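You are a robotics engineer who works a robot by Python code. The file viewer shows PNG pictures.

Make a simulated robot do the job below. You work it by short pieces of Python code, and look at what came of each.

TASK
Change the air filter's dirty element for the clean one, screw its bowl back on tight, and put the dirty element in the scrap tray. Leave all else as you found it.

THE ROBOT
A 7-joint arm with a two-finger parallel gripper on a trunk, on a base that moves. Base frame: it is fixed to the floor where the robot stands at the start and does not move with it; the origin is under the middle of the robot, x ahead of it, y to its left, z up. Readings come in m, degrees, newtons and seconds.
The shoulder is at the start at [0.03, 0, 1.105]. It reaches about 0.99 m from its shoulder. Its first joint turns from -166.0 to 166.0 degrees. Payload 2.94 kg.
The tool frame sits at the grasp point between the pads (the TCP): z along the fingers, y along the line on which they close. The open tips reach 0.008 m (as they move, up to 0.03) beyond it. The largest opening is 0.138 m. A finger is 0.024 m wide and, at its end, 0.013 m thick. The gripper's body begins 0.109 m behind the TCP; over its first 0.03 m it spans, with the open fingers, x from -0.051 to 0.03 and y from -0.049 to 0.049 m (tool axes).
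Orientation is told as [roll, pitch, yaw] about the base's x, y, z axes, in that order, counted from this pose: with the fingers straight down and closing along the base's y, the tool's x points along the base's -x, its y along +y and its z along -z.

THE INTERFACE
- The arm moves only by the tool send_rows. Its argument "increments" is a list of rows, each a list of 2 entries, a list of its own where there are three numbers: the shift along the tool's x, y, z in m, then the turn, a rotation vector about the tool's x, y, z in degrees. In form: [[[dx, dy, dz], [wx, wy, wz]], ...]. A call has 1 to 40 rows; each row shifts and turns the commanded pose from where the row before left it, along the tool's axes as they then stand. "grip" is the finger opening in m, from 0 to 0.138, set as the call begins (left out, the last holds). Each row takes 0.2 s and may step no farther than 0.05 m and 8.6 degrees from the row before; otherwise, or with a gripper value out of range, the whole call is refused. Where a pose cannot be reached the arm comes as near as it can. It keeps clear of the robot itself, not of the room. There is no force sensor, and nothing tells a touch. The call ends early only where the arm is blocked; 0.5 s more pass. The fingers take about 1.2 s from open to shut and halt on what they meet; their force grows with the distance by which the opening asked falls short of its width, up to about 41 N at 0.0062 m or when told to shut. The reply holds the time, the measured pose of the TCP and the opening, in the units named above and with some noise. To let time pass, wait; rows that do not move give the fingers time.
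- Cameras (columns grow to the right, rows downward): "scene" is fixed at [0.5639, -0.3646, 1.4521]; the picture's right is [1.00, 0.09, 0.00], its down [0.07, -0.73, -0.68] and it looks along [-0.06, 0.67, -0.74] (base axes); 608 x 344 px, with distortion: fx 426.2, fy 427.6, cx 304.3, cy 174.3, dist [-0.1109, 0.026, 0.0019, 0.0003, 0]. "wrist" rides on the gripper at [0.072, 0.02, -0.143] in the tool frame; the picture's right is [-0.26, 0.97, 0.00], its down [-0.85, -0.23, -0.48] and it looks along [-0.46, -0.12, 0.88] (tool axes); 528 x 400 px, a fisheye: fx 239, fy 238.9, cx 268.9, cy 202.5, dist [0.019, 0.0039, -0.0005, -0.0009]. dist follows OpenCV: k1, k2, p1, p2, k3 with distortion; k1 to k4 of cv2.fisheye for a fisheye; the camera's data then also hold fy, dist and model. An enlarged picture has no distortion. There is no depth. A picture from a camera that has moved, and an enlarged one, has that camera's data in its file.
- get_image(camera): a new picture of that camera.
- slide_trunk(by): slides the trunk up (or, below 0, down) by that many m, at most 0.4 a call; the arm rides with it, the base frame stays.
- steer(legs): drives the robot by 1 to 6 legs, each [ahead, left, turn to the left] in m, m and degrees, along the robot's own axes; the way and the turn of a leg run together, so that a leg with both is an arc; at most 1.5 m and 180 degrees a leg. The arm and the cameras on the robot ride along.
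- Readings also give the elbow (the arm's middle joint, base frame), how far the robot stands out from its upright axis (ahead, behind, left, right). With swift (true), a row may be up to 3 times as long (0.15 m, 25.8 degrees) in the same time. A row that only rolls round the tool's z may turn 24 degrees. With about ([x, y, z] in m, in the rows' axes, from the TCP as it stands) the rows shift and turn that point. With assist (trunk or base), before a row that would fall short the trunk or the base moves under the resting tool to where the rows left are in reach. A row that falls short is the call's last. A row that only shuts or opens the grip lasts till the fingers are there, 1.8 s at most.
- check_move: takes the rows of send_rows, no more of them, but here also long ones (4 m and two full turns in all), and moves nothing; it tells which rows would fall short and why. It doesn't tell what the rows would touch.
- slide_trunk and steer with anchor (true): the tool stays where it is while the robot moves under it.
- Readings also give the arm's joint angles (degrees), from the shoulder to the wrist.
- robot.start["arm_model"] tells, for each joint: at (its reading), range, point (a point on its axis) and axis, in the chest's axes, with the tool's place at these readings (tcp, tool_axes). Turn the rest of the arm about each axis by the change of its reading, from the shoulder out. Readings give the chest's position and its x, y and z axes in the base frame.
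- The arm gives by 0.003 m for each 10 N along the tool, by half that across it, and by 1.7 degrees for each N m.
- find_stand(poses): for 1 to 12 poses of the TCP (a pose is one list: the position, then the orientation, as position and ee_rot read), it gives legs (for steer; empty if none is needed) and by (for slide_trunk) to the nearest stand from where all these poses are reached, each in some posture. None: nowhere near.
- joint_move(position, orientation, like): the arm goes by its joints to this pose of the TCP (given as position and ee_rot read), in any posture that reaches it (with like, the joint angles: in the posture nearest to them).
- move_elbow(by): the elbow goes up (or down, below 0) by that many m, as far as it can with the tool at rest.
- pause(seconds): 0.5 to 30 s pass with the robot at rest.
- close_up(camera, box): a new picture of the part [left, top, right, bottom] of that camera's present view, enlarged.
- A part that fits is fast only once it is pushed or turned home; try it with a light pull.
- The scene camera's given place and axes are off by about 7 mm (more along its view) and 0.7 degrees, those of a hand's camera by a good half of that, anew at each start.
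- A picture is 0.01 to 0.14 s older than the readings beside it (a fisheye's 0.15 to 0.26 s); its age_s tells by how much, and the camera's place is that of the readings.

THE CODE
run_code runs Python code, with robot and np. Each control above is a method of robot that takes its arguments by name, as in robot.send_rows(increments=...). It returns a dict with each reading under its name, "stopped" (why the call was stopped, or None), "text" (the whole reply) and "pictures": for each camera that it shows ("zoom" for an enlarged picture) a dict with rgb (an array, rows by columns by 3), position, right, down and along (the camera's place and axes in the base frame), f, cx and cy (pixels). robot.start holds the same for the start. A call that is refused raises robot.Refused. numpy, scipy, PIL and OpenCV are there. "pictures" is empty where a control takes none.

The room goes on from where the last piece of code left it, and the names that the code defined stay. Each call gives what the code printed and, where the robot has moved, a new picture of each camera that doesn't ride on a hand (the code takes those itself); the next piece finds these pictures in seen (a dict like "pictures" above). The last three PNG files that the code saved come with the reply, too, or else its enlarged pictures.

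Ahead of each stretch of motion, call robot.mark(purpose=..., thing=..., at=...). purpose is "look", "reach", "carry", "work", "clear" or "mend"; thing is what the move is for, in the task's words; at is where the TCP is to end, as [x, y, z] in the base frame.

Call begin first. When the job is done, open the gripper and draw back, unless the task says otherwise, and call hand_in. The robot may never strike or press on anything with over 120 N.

Request:
begin()

```text
The code runs in /workdir/runs/start0.
t: 0.0
position: [0.3457, 0.2789, 1.0186]
ee_rot: [0.0, 0.0, 0.0]
width: 0.1382
joint angles: [-32.1, 11.8, 10.6, 111.0, -2.5, 57.4, 43.8]
elbow: [0.1172, 0.0631, 1.4518]
trunk travel left (down, up): [-0.325, 0.129]
robot x, y, heading: [-0.0005, -0.002, 0.1]
stands out: [0.396, 0.283, 0.371, 0.283]
chest position: [0.0001, -0.0006, 1.1047]
chest axes: [[1.0, 0.0, 0.0], [0.0, 1.0, 0.0], [0.0, 0.0, 1.0]]
at 0 s; pictures: scene
```

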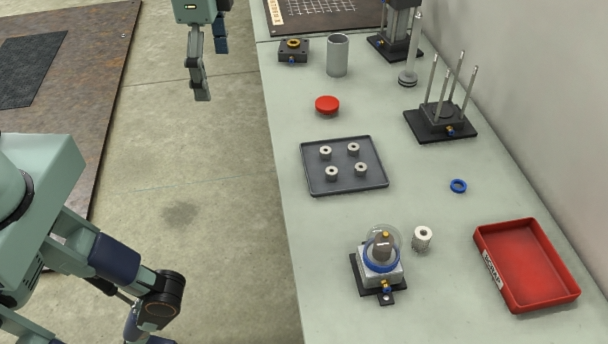

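```python
import numpy as np, json
from PIL import Image
print({k:(v if k not in('pictures','text') else None) for k,v in robot.start.items()})
r=robot.close_up(camera='scene',box=[335,205,450,315])
Image.fromarray(r['pictures']['zoom']['rgb']).save('z1.png')
print({k:v for k,v in r['pictures']['zoom'].items() if k!='rgb'}, r['pictures']['zoom']['rgb'].shape)
Z1=r['pictures']['zoom']
r=robot.close_up(camera='scene',box=[280,80,600,330])
Image.fromarray(r['pictures']['zoom']['rgb']).save('z2.png')
Z2=r['pictures']['zoom']
r=robot.get_image(camera='wrist')
Image.fromarray(r['pictures']['wrist']['rgb']).save('w.png')
print({k:v for k,v in r['pictures']['wrist'].items() if k!='rgb'})
```

```text
{'stopped': None, 'text': None, 't': 0.0, 'position': [0.3457, 0.2789, 1.0186], 'ee_rot': [0.0, 0.0, 0.0], 'width': 0.1382, 'joint angles': [-32.1, 11.8, 10.6, 111.0, -2.5, 57.4, 43.8], 'elbow': [0.1172, 0.0631, 1.4518], 'trunk travel left (down, up)': [-0.325, 0.129], 'robot x, y, heading': [-0.0005, -0.002, 0.1], 'stands out': [0.396, 0.283, 0.371, 0.283], 'chest position': [0.0001, -0.0006, 1.1047], 'chest axes': [[1.0, 0.0, 0.0], [0.0, 1.0, 0.0], [0.0, 0.0, 1.0]], 'pictures': None, 'arm_model': {'at': [-32.06, 11.8, 10.57, 111.01, -2.54, 57.4, 43.77], 'range': [[-164.0, 164.0], [-84.0, 118.0], [-147.0, 147.0], [2.0, 147.0], [-164.0, 164.0], [-115.0, 115.0], [-172.0, 172.0]], 'point': [[0.03, 0.0, -0.14], [0.03, 0.0, 0.0], [0.0487, 0.0117, 0.1057], [0.117, 0.0619, 0.3455], [0.1994, 0.1388, 0.314], [0.3442, 0.2775, 0.1858], [0.3442, 0.2775, 0.1158]], 'axis': [[0.0, 0.0, -1.0], [-0.5307, 0.8475, 0.0], [0.1733, 0.1085, 0.9789], [-0.6739, 0.7379, 0.0375], [0.6083, 0.5829, -0.5387], [-0.6918, 0.7221, 0.0002], [-0.0001, 0.0002, -1.0]], 'slides': [False, False, False, False, False, False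, False], 'tcp': [0.3442, 0.2776, -0.0862], 'tool_axes': [[-1.0, 0.0, 0.0001], [0.0, 1.0, 0.0002], [-0.0001, 0.0002, -1.0]]}}
{'position': array([ 0.5639, -0.3646,  1.4521]), 'right': array([0.996 , 0.0888, 0.    ]), 'down': array([ 0.0655, -0.7341, -0.6759]), 'along': array([-0.06  ,  0.6732, -0.737 ]), 'f': 1306.2, 'cx': 28.2, 'cy': -93.8, 'age_s': 0.111} (346, 608, 3)
{'position': array([0.2703, 0.2969, 1.1616]), 'right': array([2.624e-01, 9.650e-01, 6.000e-04]), 'down': array([ 0.8484, -0.2309,  0.4764]), 'along': array([ 0.4598, -0.1245, -0.8792]), 'f': 239.0, 'cx': 268.9, 'cy': 202.5, 'fy': 238.9, 'dist': array([ 0.019 ,  0.0039, -0.0005, -0.0009]), 'model': 'fisheye', 'age_s': 0.186}
at 0 s; pictures: z1.png, z2.png, w.png
```

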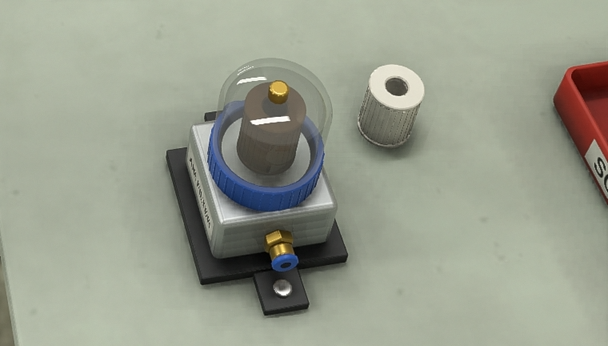

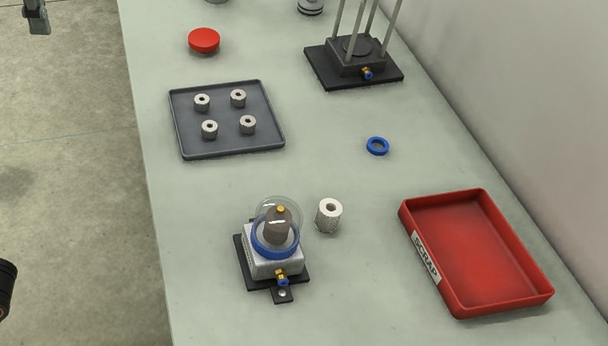

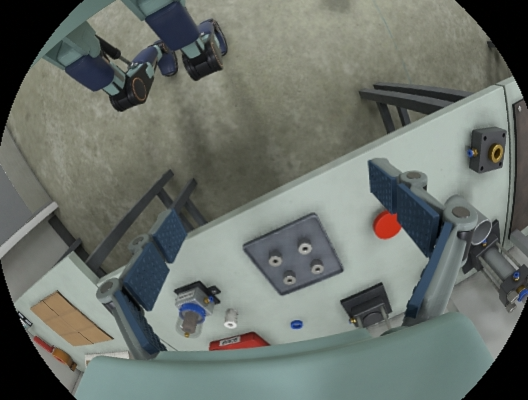

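```python
import cv2
def save(p,name,scale=1):
    im=Image.fromarray(p['rgb'])
    if scale!=1: im=im.resize((int(im.width*scale),int(im.height*scale)),Image.LANCZOS)
    im.save(name)
def zoom(cam,box,name=None,scale=1):
    p=robot.close_up(camera=cam,box=box)['pictures']['zoom']
    if name: save(p,name,scale)
    return p
def ray(p,u,v):
    fy=p.get('fy',p['f'])
    x=(u-p['cx'])/p['f']; y=(v-p['cy'])/fy
    if 'dist' in p and p['dist'] is not None:
        K=np.array([[p['f'],0,p['cx']],[0,fy,p['cy']],[0,0,1.]])
        pts=np.array([[[u,v]]],float)
        if p.get('model')=='fisheye':
            x,y=cv2.fisheye.undistortPoints(pts,K,np.array(p['dist'],float))[0,0]
        else:
            x,y=cv2.undistortPoints(pts,K,np.array(p['dist'],float))[0,0]
    d=x*np.array(p['right'])+y*np.array(p['down'])+np.array(p['along'])
    return np.array(p['position'],float),d/np.linalg.norm(d)
def proj(p,X):
    X=np.atleast_2d(np.array(X,float))-np.array(p['position'])
    c=np.stack([X@np.array(p['right']),X@np.array(p['down']),X@np.array(p['along'])],1)
    fy=p.get('fy',p['f'])
    K=np.array([[p['f'],0,p['cx']],[0,fy,p['cy']],[0,0,1.]])
    if 'dist' in p and p['dist'] is not None:
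        if p.get('model')=='fisheye':
            return cv2.fisheye.projectPoints(c[None],np.zeros(3),np.zeros(3),K,np.array(p['dist'],float))[0][0]
        return cv2.projectPoints(c,np.zeros(3),np.zeros(3),K,np.array(p['dist'],float))[0][:,0]
    return np.stack([c[:,0]/c[:,2]*p['f']+p['cx'],c[:,1]/c[:,2]*fy+p['cy']],1)
def onz(p,u,v,z):
    o,d=ray(p,u,v); return o+d*(z-o[2])/d[2]
def tri(*obs):
    A=np.zeros((3,3));b=np.zeros(3);R=[]
    for p,u,v in obs:
        o,d=ray(p,u,v);M=np.eye(3)-np.outer(d,d);A+=M;b+=M@o;R.append((o,M))
    X=np.linalg.solve(A,b)
    return X,[float(np.linalg.norm(M@(X-o))) for o,M in R]
S1=zoom('scene',[345,215,445,295],'s1.png',2)
W1=zoom('wrist',[165,272,253,348],'w1.png',2)
W2=zoom('wrist',[150,190,400,370],'w2.png',2)
for p in (S1,W1,W2): print({k:v for k,v in p.items() if k!='rgb'},p['rgb'].shape)
```

```text
{'position': array([ 0.5639, -0.3646,  1.4521]), 'right': array([0.996 , 0.0888, 0.    ]), 'down': array([ 0.0655, -0.7341, -0.6759]), 'along': array([-0.06  ,  0.6732, -0.737 ]), 'f': 1799.9, 'cx': -85.0, 'cy': -171.8, 'age_s': 0.111} (346, 608, 3)
{'position': array([0.2703, 0.2969, 1.1616]), 'right': array([2.624e-01, 9.650e-01, 6.000e-04]), 'down': array([ 0.8484, -0.2309,  0.4764]), 'along': array([ 0.4598, -0.1245, -0.8792]), 'f': 1143.3, 'cx': 606.1, 'cy': -332.1, 'age_s': 0.186} (528, 528, 3)
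{'position': array([0.2703, 0.2969, 1.1616]), 'right': array([2.624e-01, 9.650e-01, 6.000e-04]), 'down': array([ 0.8484, -0.2309,  0.4764]), 'along': array([ 0.4598, -0.1245, -0.8792]), 'f': 378.8, 'cx': 247.8, 'cy': 95.8, 'age_s': 0.186} (528, 528, 3)
at 0 s; pictures: s1.png, w1.png, w2.png
```

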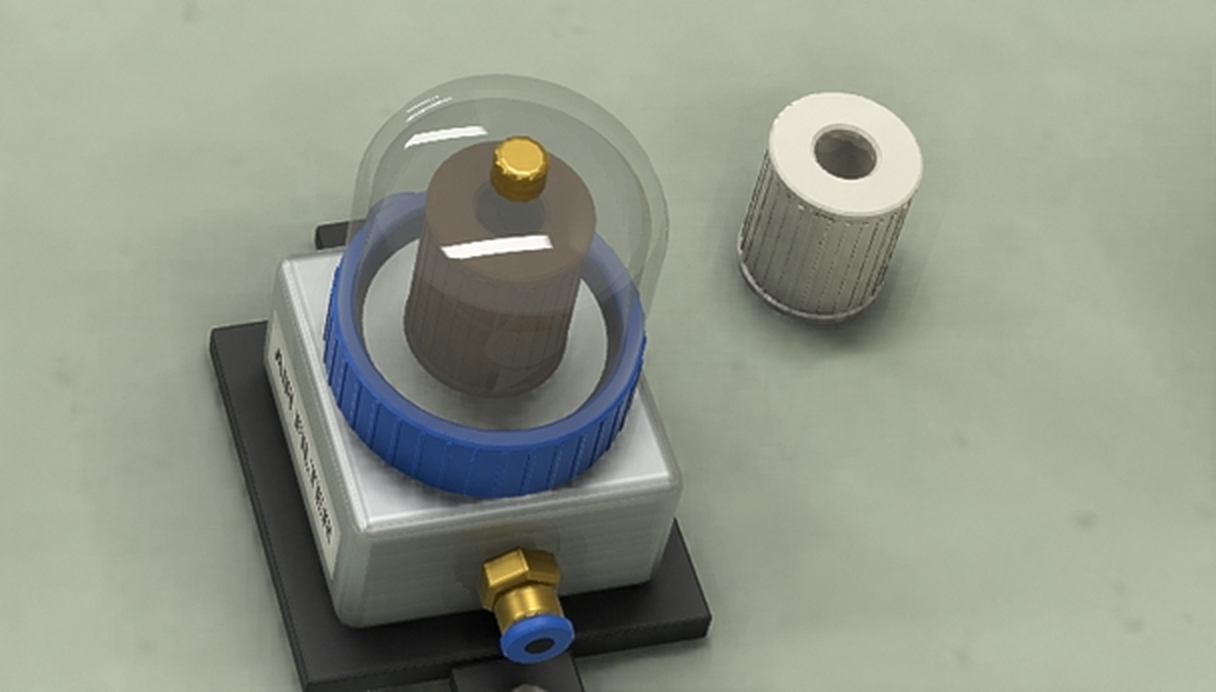

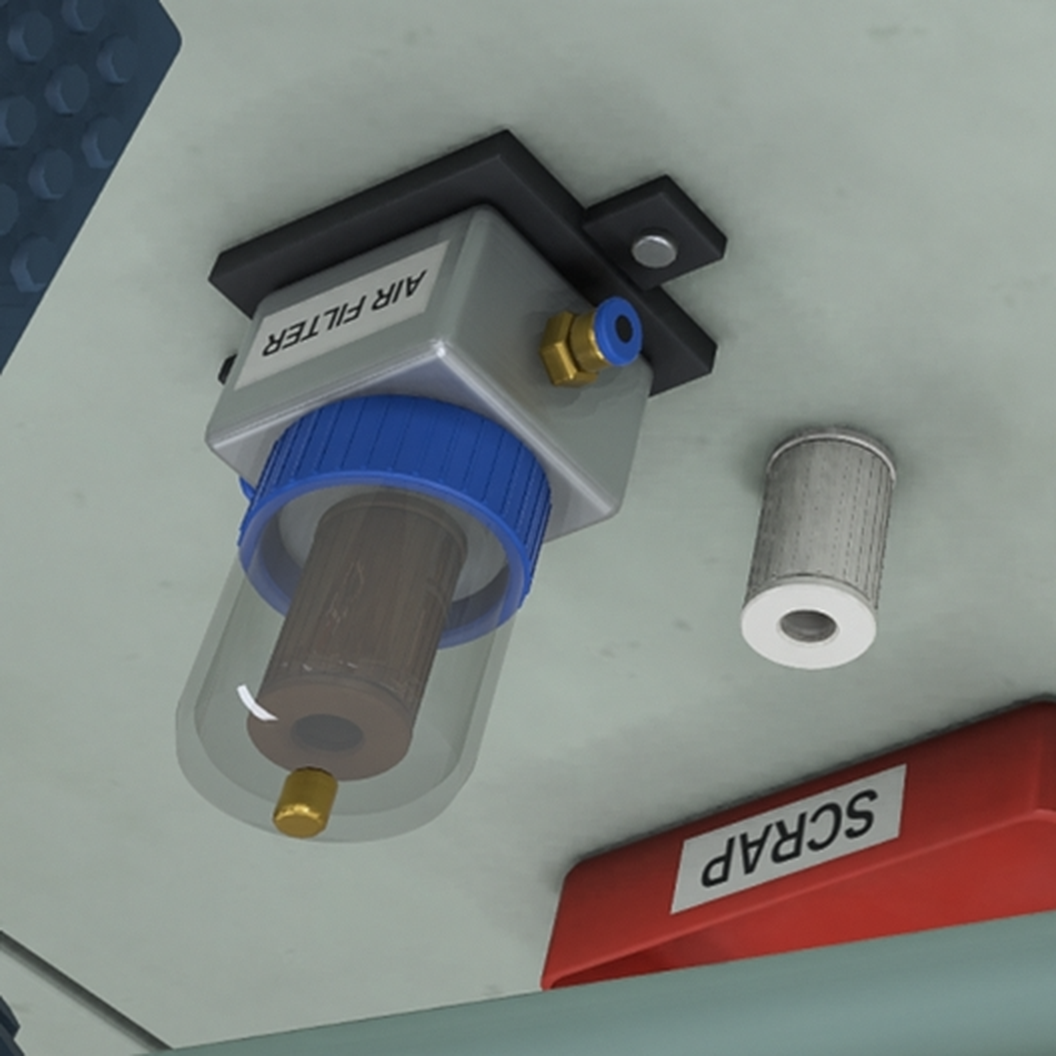

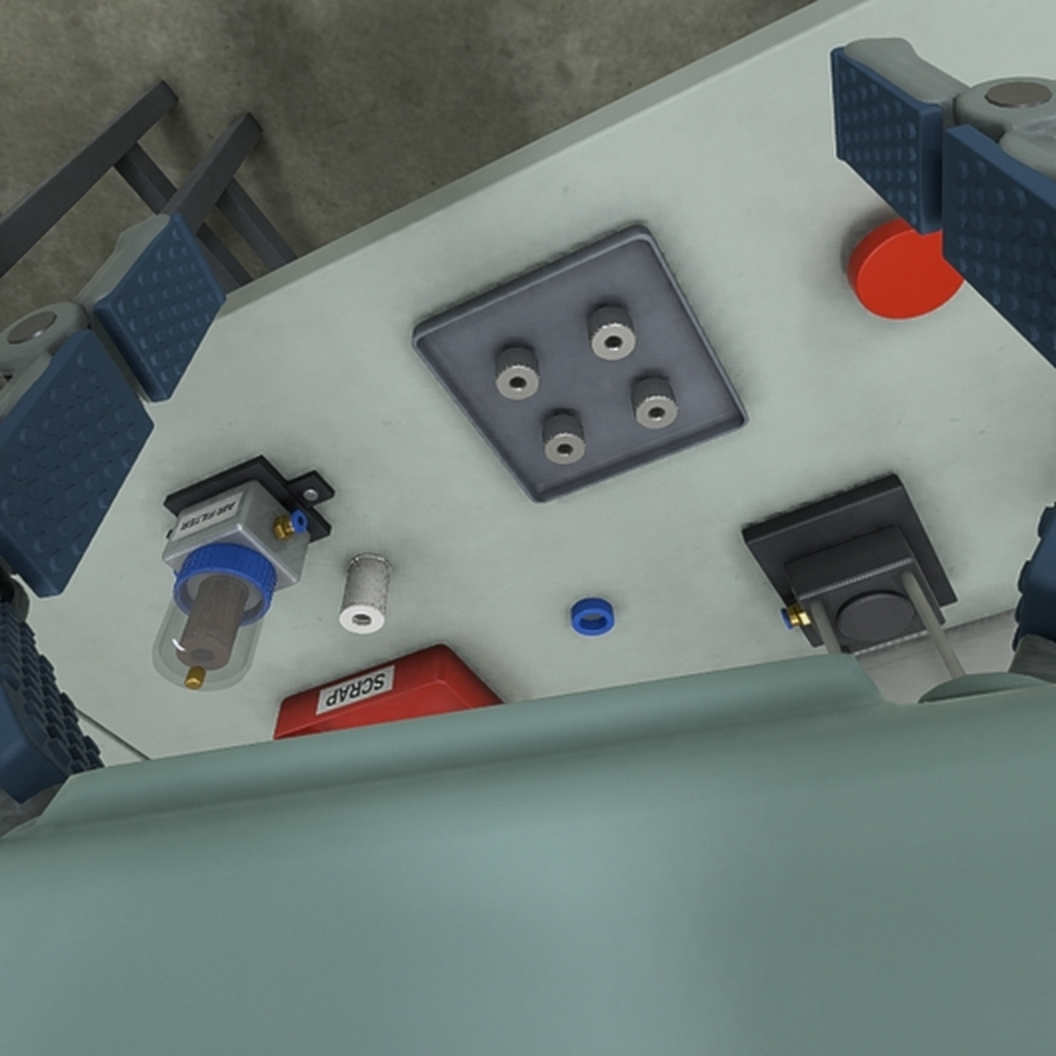

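```python
np.set_printoptions(precision=4,suppress=True)
def h(p,u,v,s=2): return (p,(u+.5)/s-.5,(v+.5)/s-.5)
print('brass top',tri(h(S1,520,159),h(W1,301,817)))
print('dirty top',tri(h(S1,511,209),h(W1,329,732)))
print('clean top',tri(h(S1,846,153),h(W1,809,625)))
print('ring top',tri(h(S1,489,322),h(W1,386,559)))
print('body corner -x,+y top',tri(h(S1,286,262),h(W1,439,348)))
print('body corner -x,-y top',tri(h(S1,362,527),h(W1,212,440)))
print('plate corner -x,+y top',tri(h(S1,211,330),h(W1,503,153)))
S0=robot.start['pictures']['scene']
for n,a,b in [('nut1',(202,99),(612,342)),('nut2',(238,94),(656,412)),('nut3',(209,126),(517,383)),('nut4',(248,120),(564,449)),('bluering',(378,143),(592,620))]:
    print(n,tri((Z2,*a),h(W2,*b)))
```

```text
brass top (array([0.6551, 0.015 , 0.9172]), [0.001575158112665008, 0.0015751581126648866])
dirty top (array([0.6556, 0.0148, 0.9015]), [0.0013771953463488276, 0.0013771953463489368])
clean top (array([0.7338, 0.0749, 0.8428]), [0.0013223730700158826, 0.0013223730700159632])
ring top (array([0.6565, 0.0137, 0.8653]), [0.001525879755892418, 0.0015258797558924371])
body corner -x,+y top (array([0.62  , 0.036 , 0.8466]), [0.0015931466225621376, 0.0015931466225621714])
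body corner -x,-y top (array([ 0.634 , -0.0219,  0.8472]), [0.0012088380637524496, 0.0012088380637524164])
plate corner -x,+y top (array([0.6083, 0.0437, 0.8077]), [0.0017897512841867171, 0.0017897512841866772])
nut1 (array([0.5537, 0.2855, 0.8242]), [0.0033167652339493622, 0.003316765233949498])
nut2 (array([0.6114, 0.3006, 0.826 ]), [0.003216709638434071, 0.0032167096384341236])
nut3 (array([0.5681, 0.2261, 0.8249]), [0.003636445310667871, 0.0036364453106677865])
nut4 (array([0.6271, 0.2416, 0.8267]), [0.0024273894509315203, 0.0024273894509316773])
bluering (array([0.8249, 0.221 , 0.8133]), [0.0002528243080712294, 0.00025282430807129505])
at 0 s; pictures: none, as the robot has not moved
```

```python
G1=zoom('scene',[140,0,270,115],'g1.png',2)
G2=zoom('wrist',[60,120,528,400],'g2.png',2)
T1=zoom('scene',[440,195,600,325],'t1.png',2)
print(proj(G1,robot.start['position'])*2)
print(robot.start['text'])
```

```text
[[684.0265 414.5553]]
t: 0.0
position: [0.3457, 0.2789, 1.0186]
ee_rot: [0.0, 0.0, 0.0]
width: 0.1382
joint angles: [-32.1, 11.8, 10.6, 111.0, -2.5, 57.4, 43.8]
elbow: [0.1172, 0.0631, 1.4518]
trunk travel left (down, up): [-0.325, 0.129]
robot x, y, heading: [-0.0005, -0.002, 0.1]
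stands out: [0.396, 0.283, 0.371, 0.283]
chest position: [0.0001, -0.0006, 1.1047]
chest axes: [[1.0, 0.0, 0.0], [0.0, 1.0, 0.0], [0.0, 0.0, 1.0]]
at 0 s; pictures: g1.png, g2.png, t1.png
```

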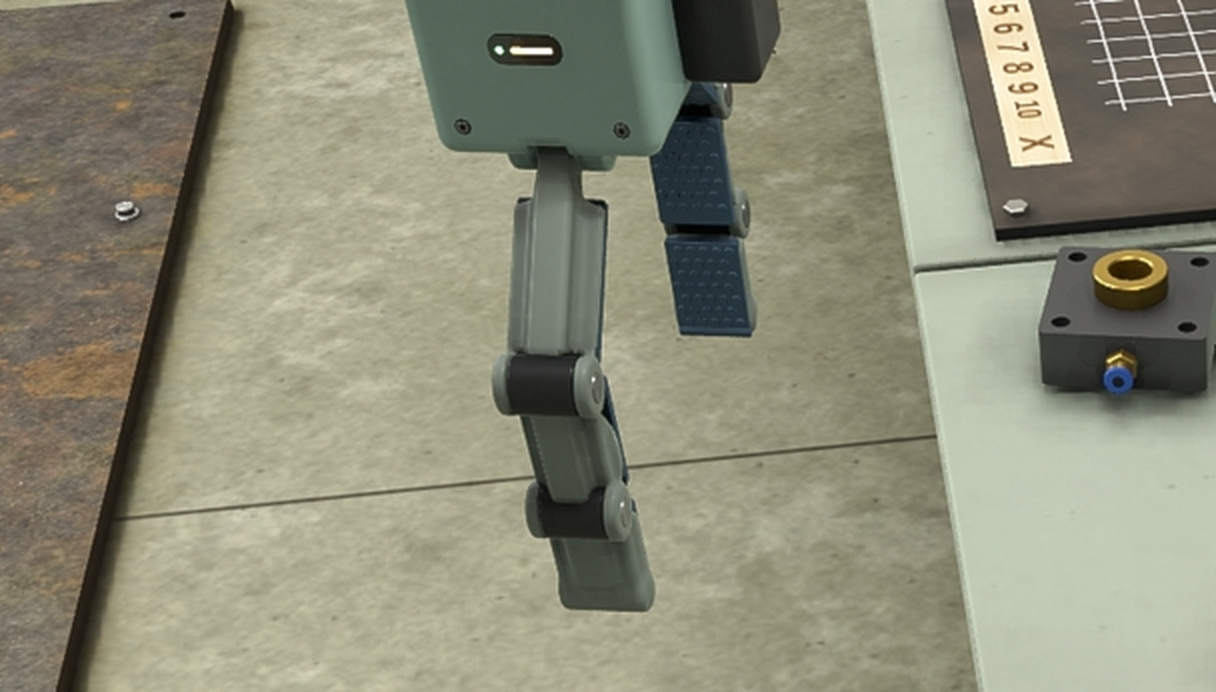

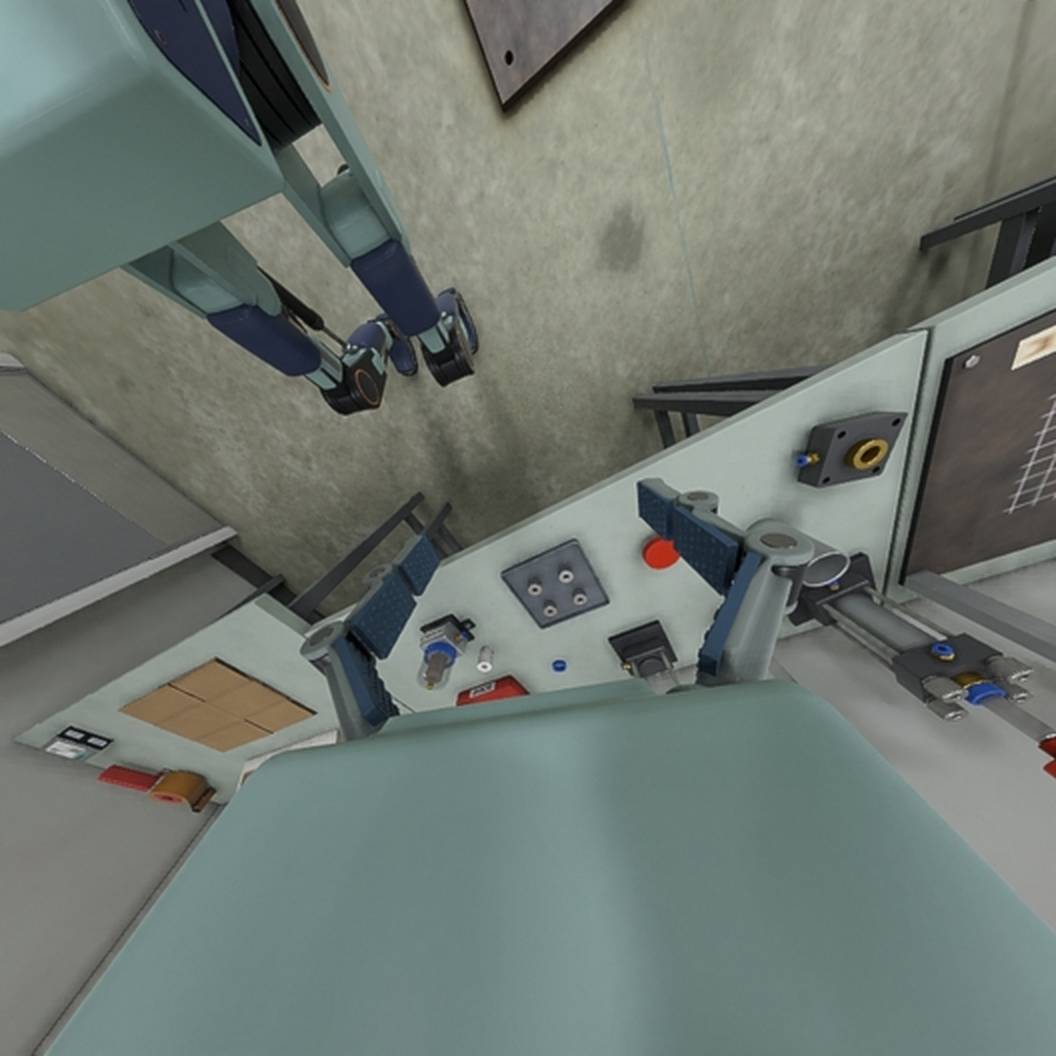

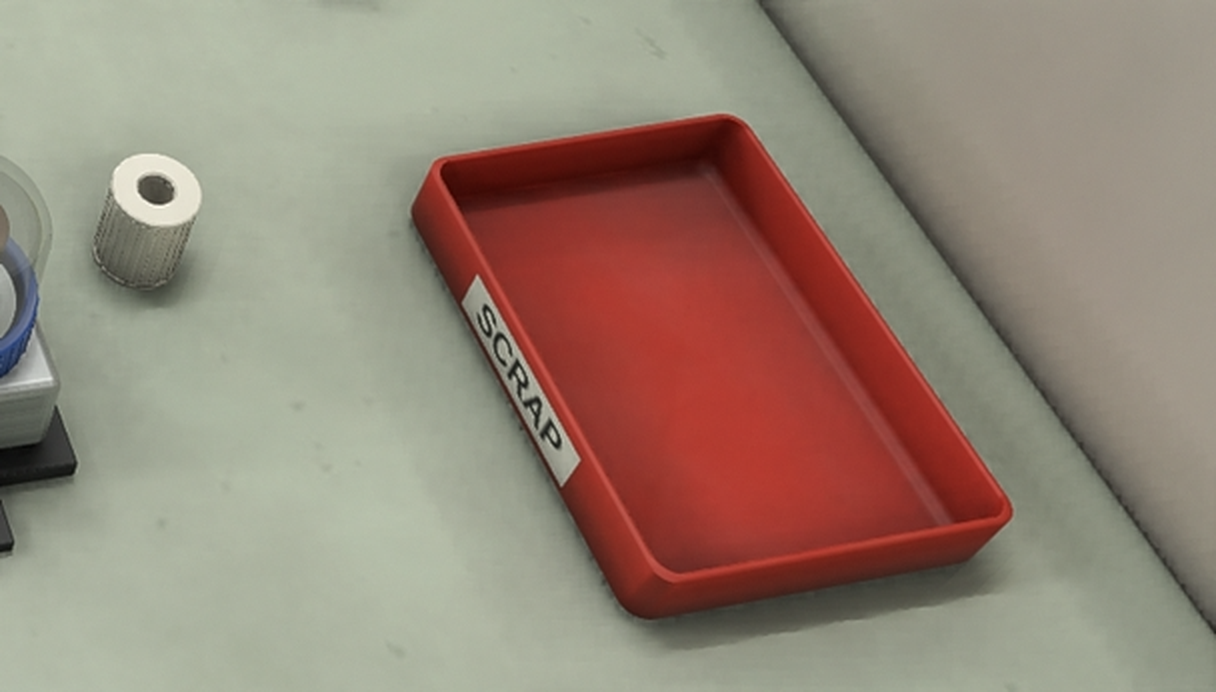

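```python
def z2(p,u,v,z,s=2): return onz(p,(u+.5)/s-.5,(v+.5)/s-.5,z)
print('tray corner',tri(h(T1,437,160),h(W1,1050,815)), tri(h(T1,414,210),h(W1,1045,703)))
for uv in [(437,160),(735,113),(1013,512),(665,580)]: print('rim',z2(T1,*uv,0.83))
for uv in [(760,0),(1216,630)]: print('wall',z2(T1,*uv,0.80))
print('edge',z2(W2,228,312,0.8),z2(W2,870,0,0.8), onz(S0,303,340,0.8) if 'dist' in S0 else None)
print({k:v for k,v in S0.items() if k!='rgb'})
# fingers
def ony(p,u,v,y):
    o,d=ray(p,u,v); return o+d*(y-o[1])/d[1]
P0=np.array(robot.start['position'])
for uv in [(833,50),(836,160),(927,108),(922,232),(946,130),(943,258)]:
    print('R',ony(W2,uv[0]/2-.25,uv[1]/2-.25,P0[1]+0.069)-P0)
for uv in [(178,214),(226,298),(100,312),(165,400),(92,330),(152,422),(52,594)]:
    print('L',ony(W2,uv[0]/2-.25,uv[1]/2-.25,P0[1]-0.069)-P0)
for uv in [(680,335),(750,335),(667,238),(738,238)]:
    print('Rs',ony(G1,uv[0]/2-.25,uv[1]/2-.25,P0[1]+0.069)-P0)
poses=[[0.656,0.015,0.88,0,0,0],[0.656,0.015,1.0,0,0,0],[0.734,0.075,0.83,0,0,0],[0.9,0.02,0.85,0,0,0]]
print(robot.find_stand(poses=poses)['text'])
print(robot.find_stand(poses=poses[:3])['text'])
```

```text
tray corner (array([0.8352, 0.1011, 0.8352]), [0.00044273334545174604, 0.0004427333454518015]) (array([0.8346, 0.0983, 0.8075]), [0.00011610650755515215, 0.00011610650755516565])
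rim [0.8371 0.1046 0.83  ]
rim [0.949  0.1354 0.83  ]
rim [ 0.9918 -0.0169  0.83  ]
rim [ 0.877  -0.0496  0.83  ]
wall [0.9935 0.218  0.8   ]
wall [ 1.0615 -0.036   0.8   ]
edge [0.4957 0.0709 0.8   ] [0.4056 0.4453 0.8   ] [ 0.5396 -0.1147  0.8   ]
{'position': array([ 0.5639, -0.3646,  1.4521]), 'right': array([0.996 , 0.0888, 0.    ]), 'down': array([ 0.0655, -0.7341, -0.6759]), 'along': array([-0.06  ,  0.6732, -0.737 ]), 'f': 426.2, 'cx': 304.3, 'cy': 174.3, 'fy': 427.6, 'dist': array([-0.1109,  0.026 ,  0.0019,  0.0003,  0.    ]), 'model': 'radial', 'age_s': 0.111}
R [-0.0142  0.069   0.0011]
R [ 0.0114  0.069  -0.0011]
R [-0.017   0.069   0.0374]
R [0.0065 0.069  0.0357]
R [-0.0158  0.069   0.0429]
R [0.0073 0.069  0.0424]
L [-0.0147 -0.069   0.0026]
L [ 0.0088 -0.069   0.0018]
L [-0.0157 -0.069   0.0379]
L [ 0.0071 -0.069   0.0361]
L [-0.0148 -0.069   0.0418]
L [ 0.0068 -0.069   0.042 ]
L [ 0.0055 -0.069   0.0759]
Rs [-0.02    0.069  -0.0148]
Rs [ 0.0043  0.069  -0.0134]
Rs [-0.0186  0.069   0.0212]
Rs [0.0052 0.069  0.0224]
legs: [[0.3, 0.0, 0.0]]
by: 0.0
legs: [[0.15, 0.0, 0.0]]
by: 0.0
at 0 s; pictures: scene
```

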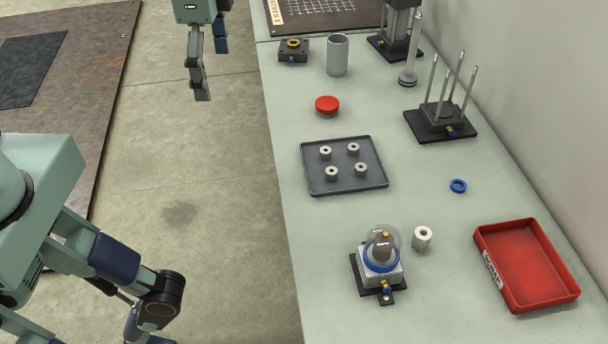

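```python
from PIL import ImageDraw
from scipy.spatial.transform import Rotation as Rot
def circ(c,r,n=90,R=np.eye(3)):
    a=np.linspace(0,2*np.pi,n+1)
    return np.array(c)+np.stack([r*np.cos(a),r*np.sin(a),0*a],1)@R.T
def overlay(p,curves,name,s=2,pts=()):
    im=Image.fromarray(p['rgb']); im=im.resize((im.width*s,im.height*s),Image.LANCZOS); d=ImageDraw.Draw(im)
    for c in curves:
        uv=(proj(p,c)+.5)*s-.5
        for q in uv: d.ellipse([q[0]-1,q[1]-1,q[0]+1,q[1]+1],fill=(255,0,255))
    for X in pts:
        q=(proj(p,X)[0]+.5)*s-.5
        d.line([q[0]-6,q[1],q[0]+6,q[1]],fill=(0,255,0)); d.line([q[0],q[1]-6,q[0],q[1]+6],fill=(0,255,0))
    im.save(name)
for i in range(3):
    r=robot.get_image(camera='wrist'); print(r.get('position'),r.get('ee_rot'),r.get('t'),r['pictures']['wrist']['position'])
# bench legs on floor
for uv in [(415,497),(447,506),(640,402),(658,388)]:
    print('leg foot',z2(G2,*uv,0.0))
K1=zoom('scene',[0,110,260,344],'k1.png',2)
for n,a,b in [('knee L',(160,305),(452,362)),]:
    print(n,tri((S0,*a),h(G2,*b)))
```

```text
None None None [0.2703 0.2969 1.1616]
None None None [0.2703 0.2969 1.1616]
None None None [0.2703 0.2969 1.1616]
leg foot [ 0.5572 -0.369   0.    ]
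leg foot [ 0.6447 -0.2342  0.    ]
leg foot [0.4198 0.7442 0.    ]
leg foot [0.3869 0.8182 0.    ]
knee L (array([0.1311, 0.1145, 0.3592]), [0.010312000697057178, 0.010312000697057226])
at 0 s; pictures: k1.png
```

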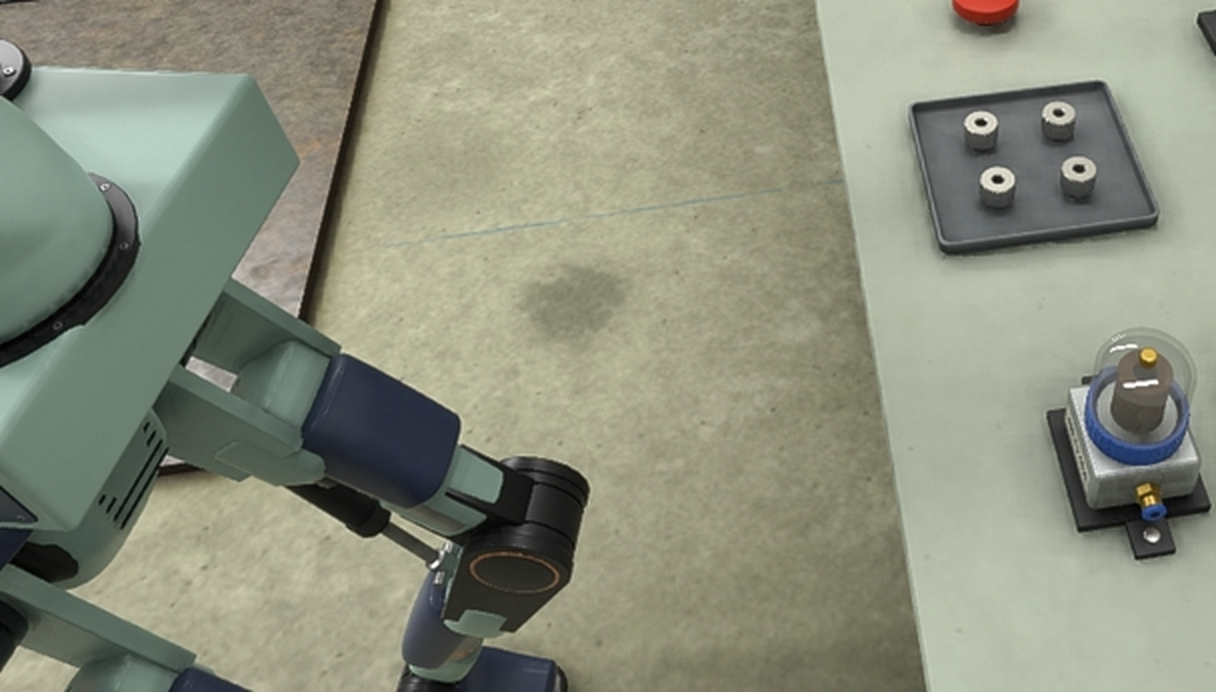

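```python
robot.mark(purpose='reach',thing="air filter's bowl",at=[0.556,0.279,1.019])
r=robot.steer(legs=[[0.21,0,0]])
print(r['text'])
last=r
Wb=robot.get_image(camera='wrist')['pictures']['wrist']
save(Wb,'w.png',2)
print({k:v for k,v in Wb.items() if k!='rgb'})
print(proj(Wb,[[0.656,0.0145,0.88],[0.734,0.075,0.83]]))
```

```text
t: 1.9
position: [0.5533, 0.2792, 1.018]
ee_rot: [-0.1, -0.1, 0.1]
width: 0.1382
joint angles: [-32.1, 11.8, 10.6, 111.0, -2.5, 57.4, 43.8]
elbow: [0.326, 0.062, 1.4511]
trunk travel left (down, up): [-0.325, 0.129]
robot x, y, heading: [0.2086, 0.0006, 0.2]
stands out: [0.396, 0.283, 0.371, 0.283]
chest position: [0.2101, 0.0009, 1.1055]
chest axes: [[1.0, 0.0033, -0.0003], [-0.0033, 1.0, 0.0], [0.0003, 0.0, 1.0]]
{'position': array([0.4805, 0.2972, 1.1606]), 'right': array([0.2581, 0.9661, 0.002 ]), 'down': array([ 0.85 , -0.228,  0.475]), 'along': array([ 0.4594, -0.121 , -0.8799]), 'f': 239.0, 'cx': 268.9, 'cy': 202.5, 'fy': 238.9, 'dist': array([ 0.019 ,  0.0039, -0.0005, -0.0009]), 'model': 'fisheye', 'age_s': 0.2}
[[134.9863 249.5918]
 [190.675  259.4105]]
at 2 s; pictures: scene, w.png
```

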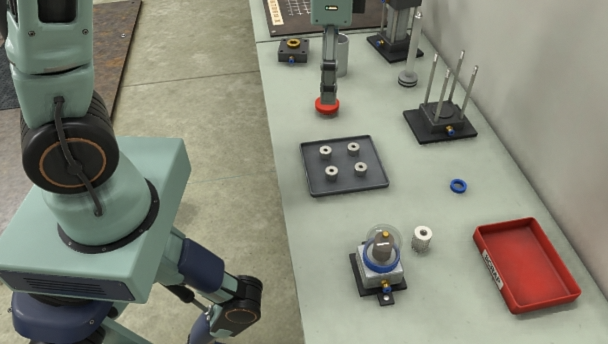

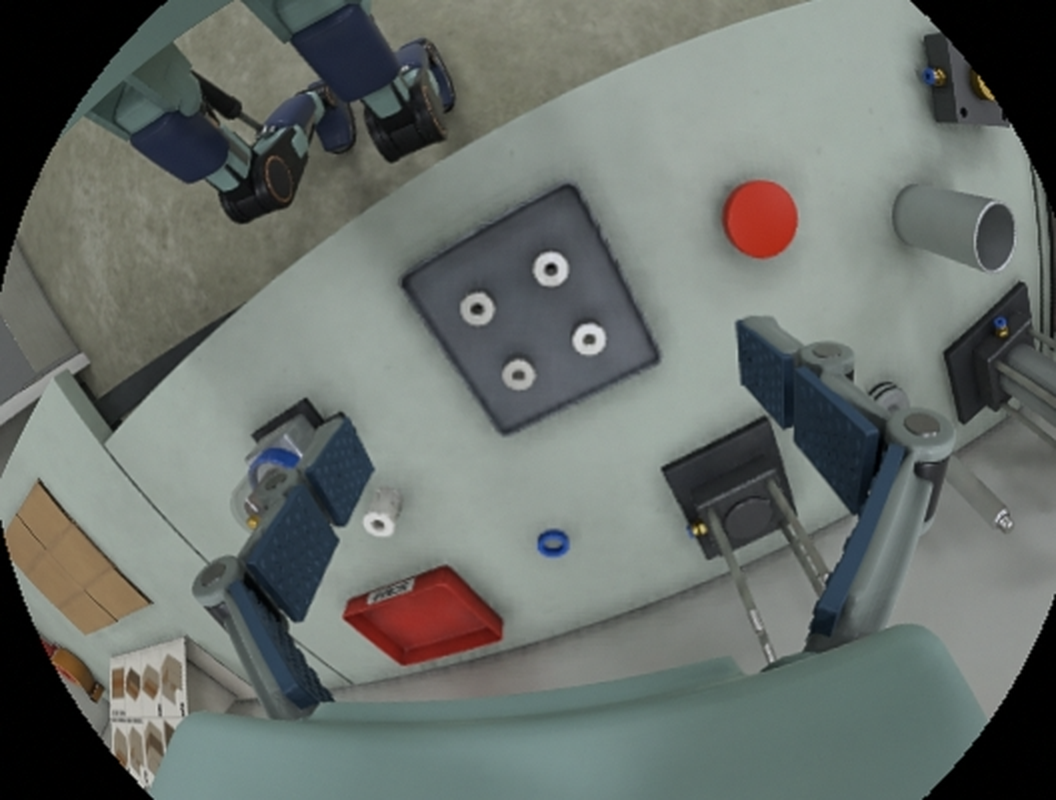

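```python
Wb1=zoom('wrist',[110,185,230,305],'w1.png',2)
Wb2=zoom('wrist',[190,80,410,300],'w2.png',2)
Gb=zoom('scene',[280,0,400,120],'g1.png',2)
R0=np.diag([-1.,1,-1])
def Rof(rpy): return Rot.from_euler('xyz',rpy,degrees=True).as_matrix()@R0
cmd=dict(p=np.array([0.5545,0.2793,1.018]),yaw=0.1)
def rows_for(path,p0=None,yaw0=None):
    p=np.array(cmd['p'] if p0 is None else p0); y=cmd['yaw'] if yaw0 is None else yaw0
    rows=[]
    for q,yy in path:
        R=Rof([0,0,y]); d=R.T@(np.array(q)-p)
        rows.append([[float(v) for v in d],[0.,0.,float(-(yy-y))]])
        p=np.array(q,float);y=yy
    return rows
def ease(n):
    # smooth start/stop, flat middle
    w=np.ones(n)
    if n>=6: w[0]=w[-1]=0.4; w[1]=w[-2]=0.8
    elif n>=3: w[0]=w[-1]=0.6
    return np.cumsum(w)/w.sum()
def line(q,yaw,v=0.035,w=8.4,p0=None,yaw0=None):
    p=np.array(cmd['p'] if p0 is None else p0); y=cmd['yaw'] if yaw0 is None else yaw0
    q=np.array(q,float)
    for n in range(1,200):
        s=ease(n); m=np.max(np.diff(np.r_[0,s]))
        if m*np.linalg.norm(q-p)<=v and m*abs(yaw-y)<=w: break
    return [(p+(q-p)*t,y+(yaw-y)*t) for t in s]
pth=line([0.656,0.0145,0.975],-155)
print(len(pth))
print(robot.check_move(increments=rows_for(pth))['text'])
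pth2=pth+line([0.656,0.0145,0.89],-155,p0=pth[-1][0],yaw0=-155)
pth2+=[(pth2[-1][0],0),(pth2[-1][0],155)]
print(robot.check_move(increments=rows_for(pth2))['text'])
```

```text
21
every row is in reach
every row is in reach
at 2 s; pictures: scene, w1.png, w2.png, g1.png
```

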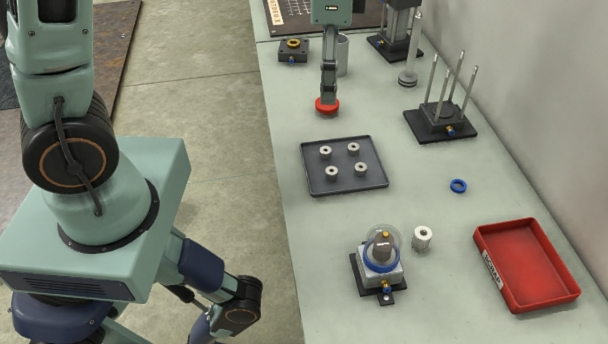

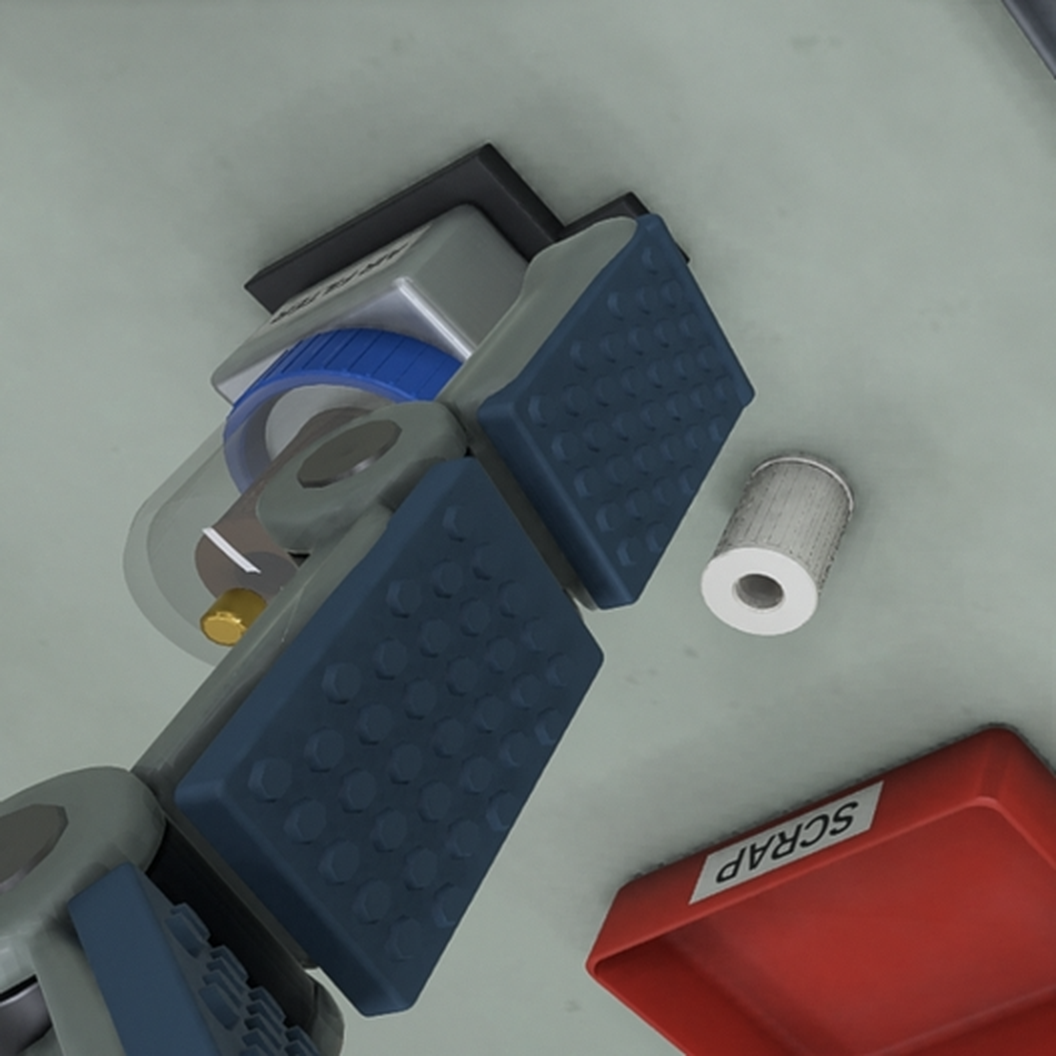

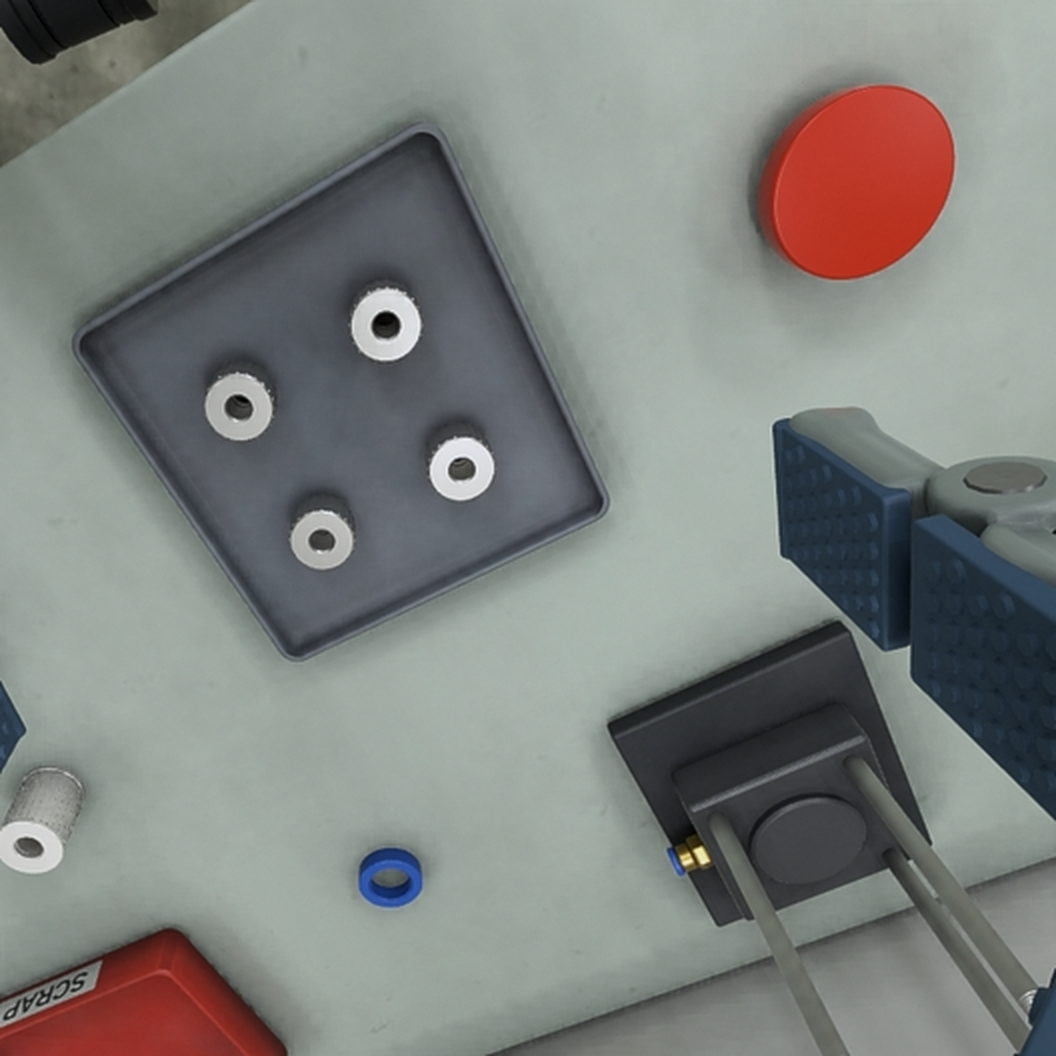

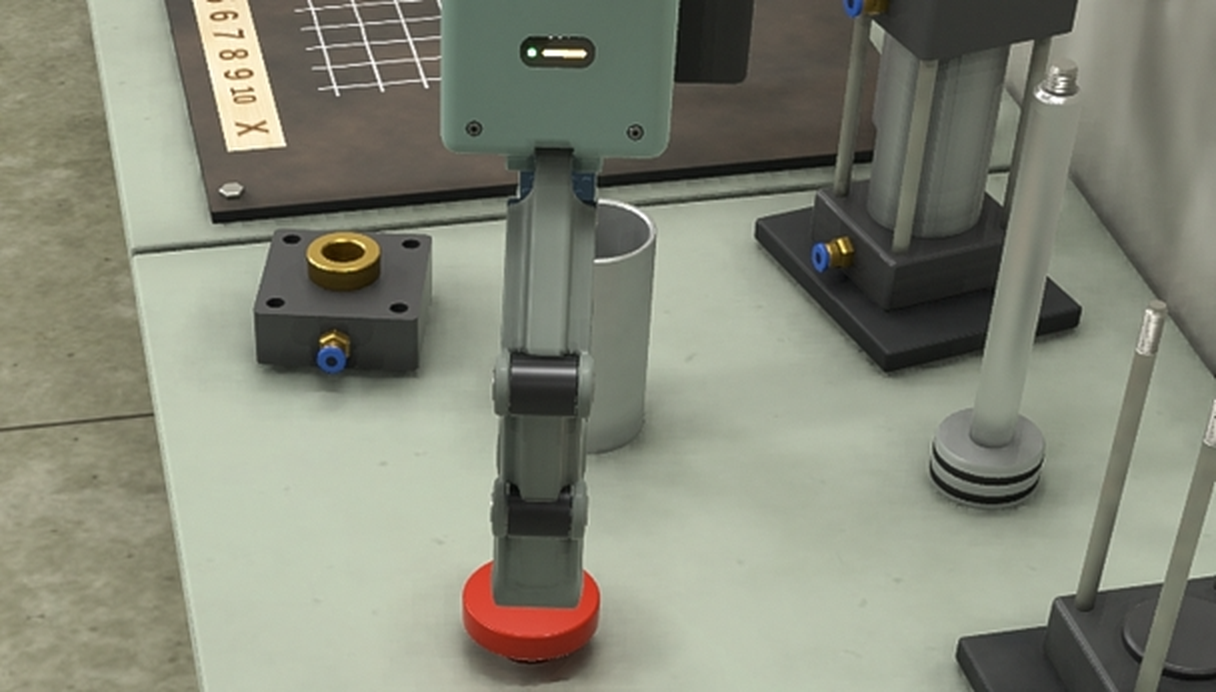

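```python
LOG=[]
def run(path,grip=None,quiet=False,**kw):
    global last
    rows=rows_for(path)
    a=dict(increments=rows,**kw)
    if grip is not None: a['grip']=grip
    r=robot.send_rows(**a)
    cmd['p']=np.array(path[-1][0],float); cmd['yaw']=path[-1][1]
    last=r; LOG.append((dict(cmd),r['position'],r['ee_rot'],r['joint angles'],r['width']))
    if not quiet:
        print('t',r['t'],'stopped',r['stopped'],'cmd',cmd['p'],cmd['yaw'],'meas',r['position'],r['ee_rot'],'w',r['width'],'q',r['joint angles'],'chest',r['chest position'])
    return r
robot.mark(purpose='reach',thing="air filter's bowl",at=[0.656,0.0145,0.965])
r=run(line([0.656,0.0145,0.965],-155),grip=0.085)
print(r['text'])
Wc=robot.get_image(camera='wrist')['pictures']['wrist']
save(Wc,'w.png',2)
print(proj(Wc,[[0.656,0.0145,0.88],[0.734,0.075,0.83]]))
```

```text
t 6.5 stopped None cmd [0.656  0.0145 0.965 ] -155.0 meas [0.6557, 0.0134, 0.9663] [0.1, -0.1, -154.8] w 0.0858 q [-20.2, 16.6, -21.2, 115.4, 7.7, 49.4, 149.7] chest [0.2106, 0.0009, 1.1055]
t: 6.5
position: [0.6557, 0.0134, 0.9663]
ee_rot: [0.1, -0.1, -154.8]
width: 0.0858
joint angles: [-20.2, 16.6, -21.2, 115.4, 7.7, 49.4, 149.7]
elbow: [0.3678, 0.0311, 1.4414]
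joints allow a turn about the tool's z of: [70.0, -360.0]
trunk travel left (down, up): [-0.325, 0.129]
robot x, y, heading: [0.2115, 0.0005, 0.1]
stands out: [0.542, 0.283, 0.283, 0.283]
chest position: [0.2106, 0.0009, 1.1055]
chest axes: [[1.0, 0.0033, -0.0001], [-0.0033, 1.0, 0.0], [0.0001, 0.0, 1.0]]
[[267.0682 160.231 ]
 [225.8639  74.4829]]
at 6 s; pictures: scene, w.png
```

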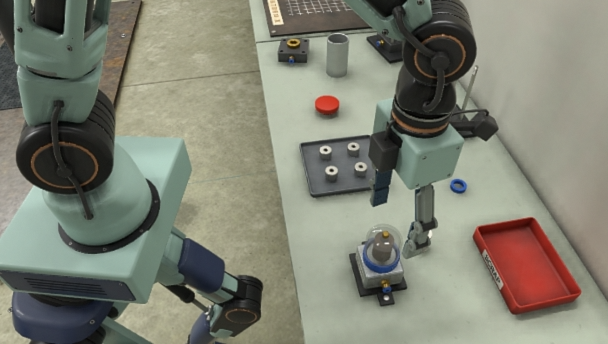

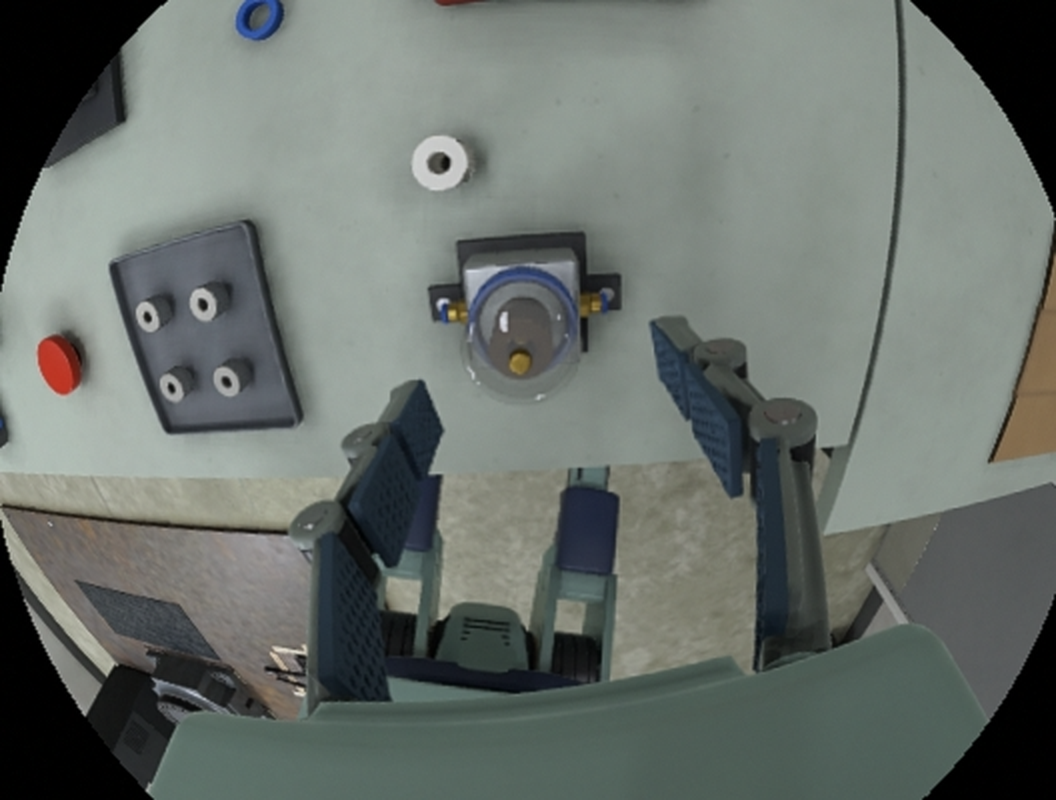

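```python
Wc1=zoom('wrist',[195,60,335,210],'w1.png',2)
Wc2=zoom('wrist',[40,100,170,230],'w2.png',2)
Gc=zoom('scene',[330,165,470,290],'g1.png',2)
Wc3=zoom('wrist',[170,130,390,300])
```

```text
at 6 s; pictures: w1.png, w2.png, g1.png
```

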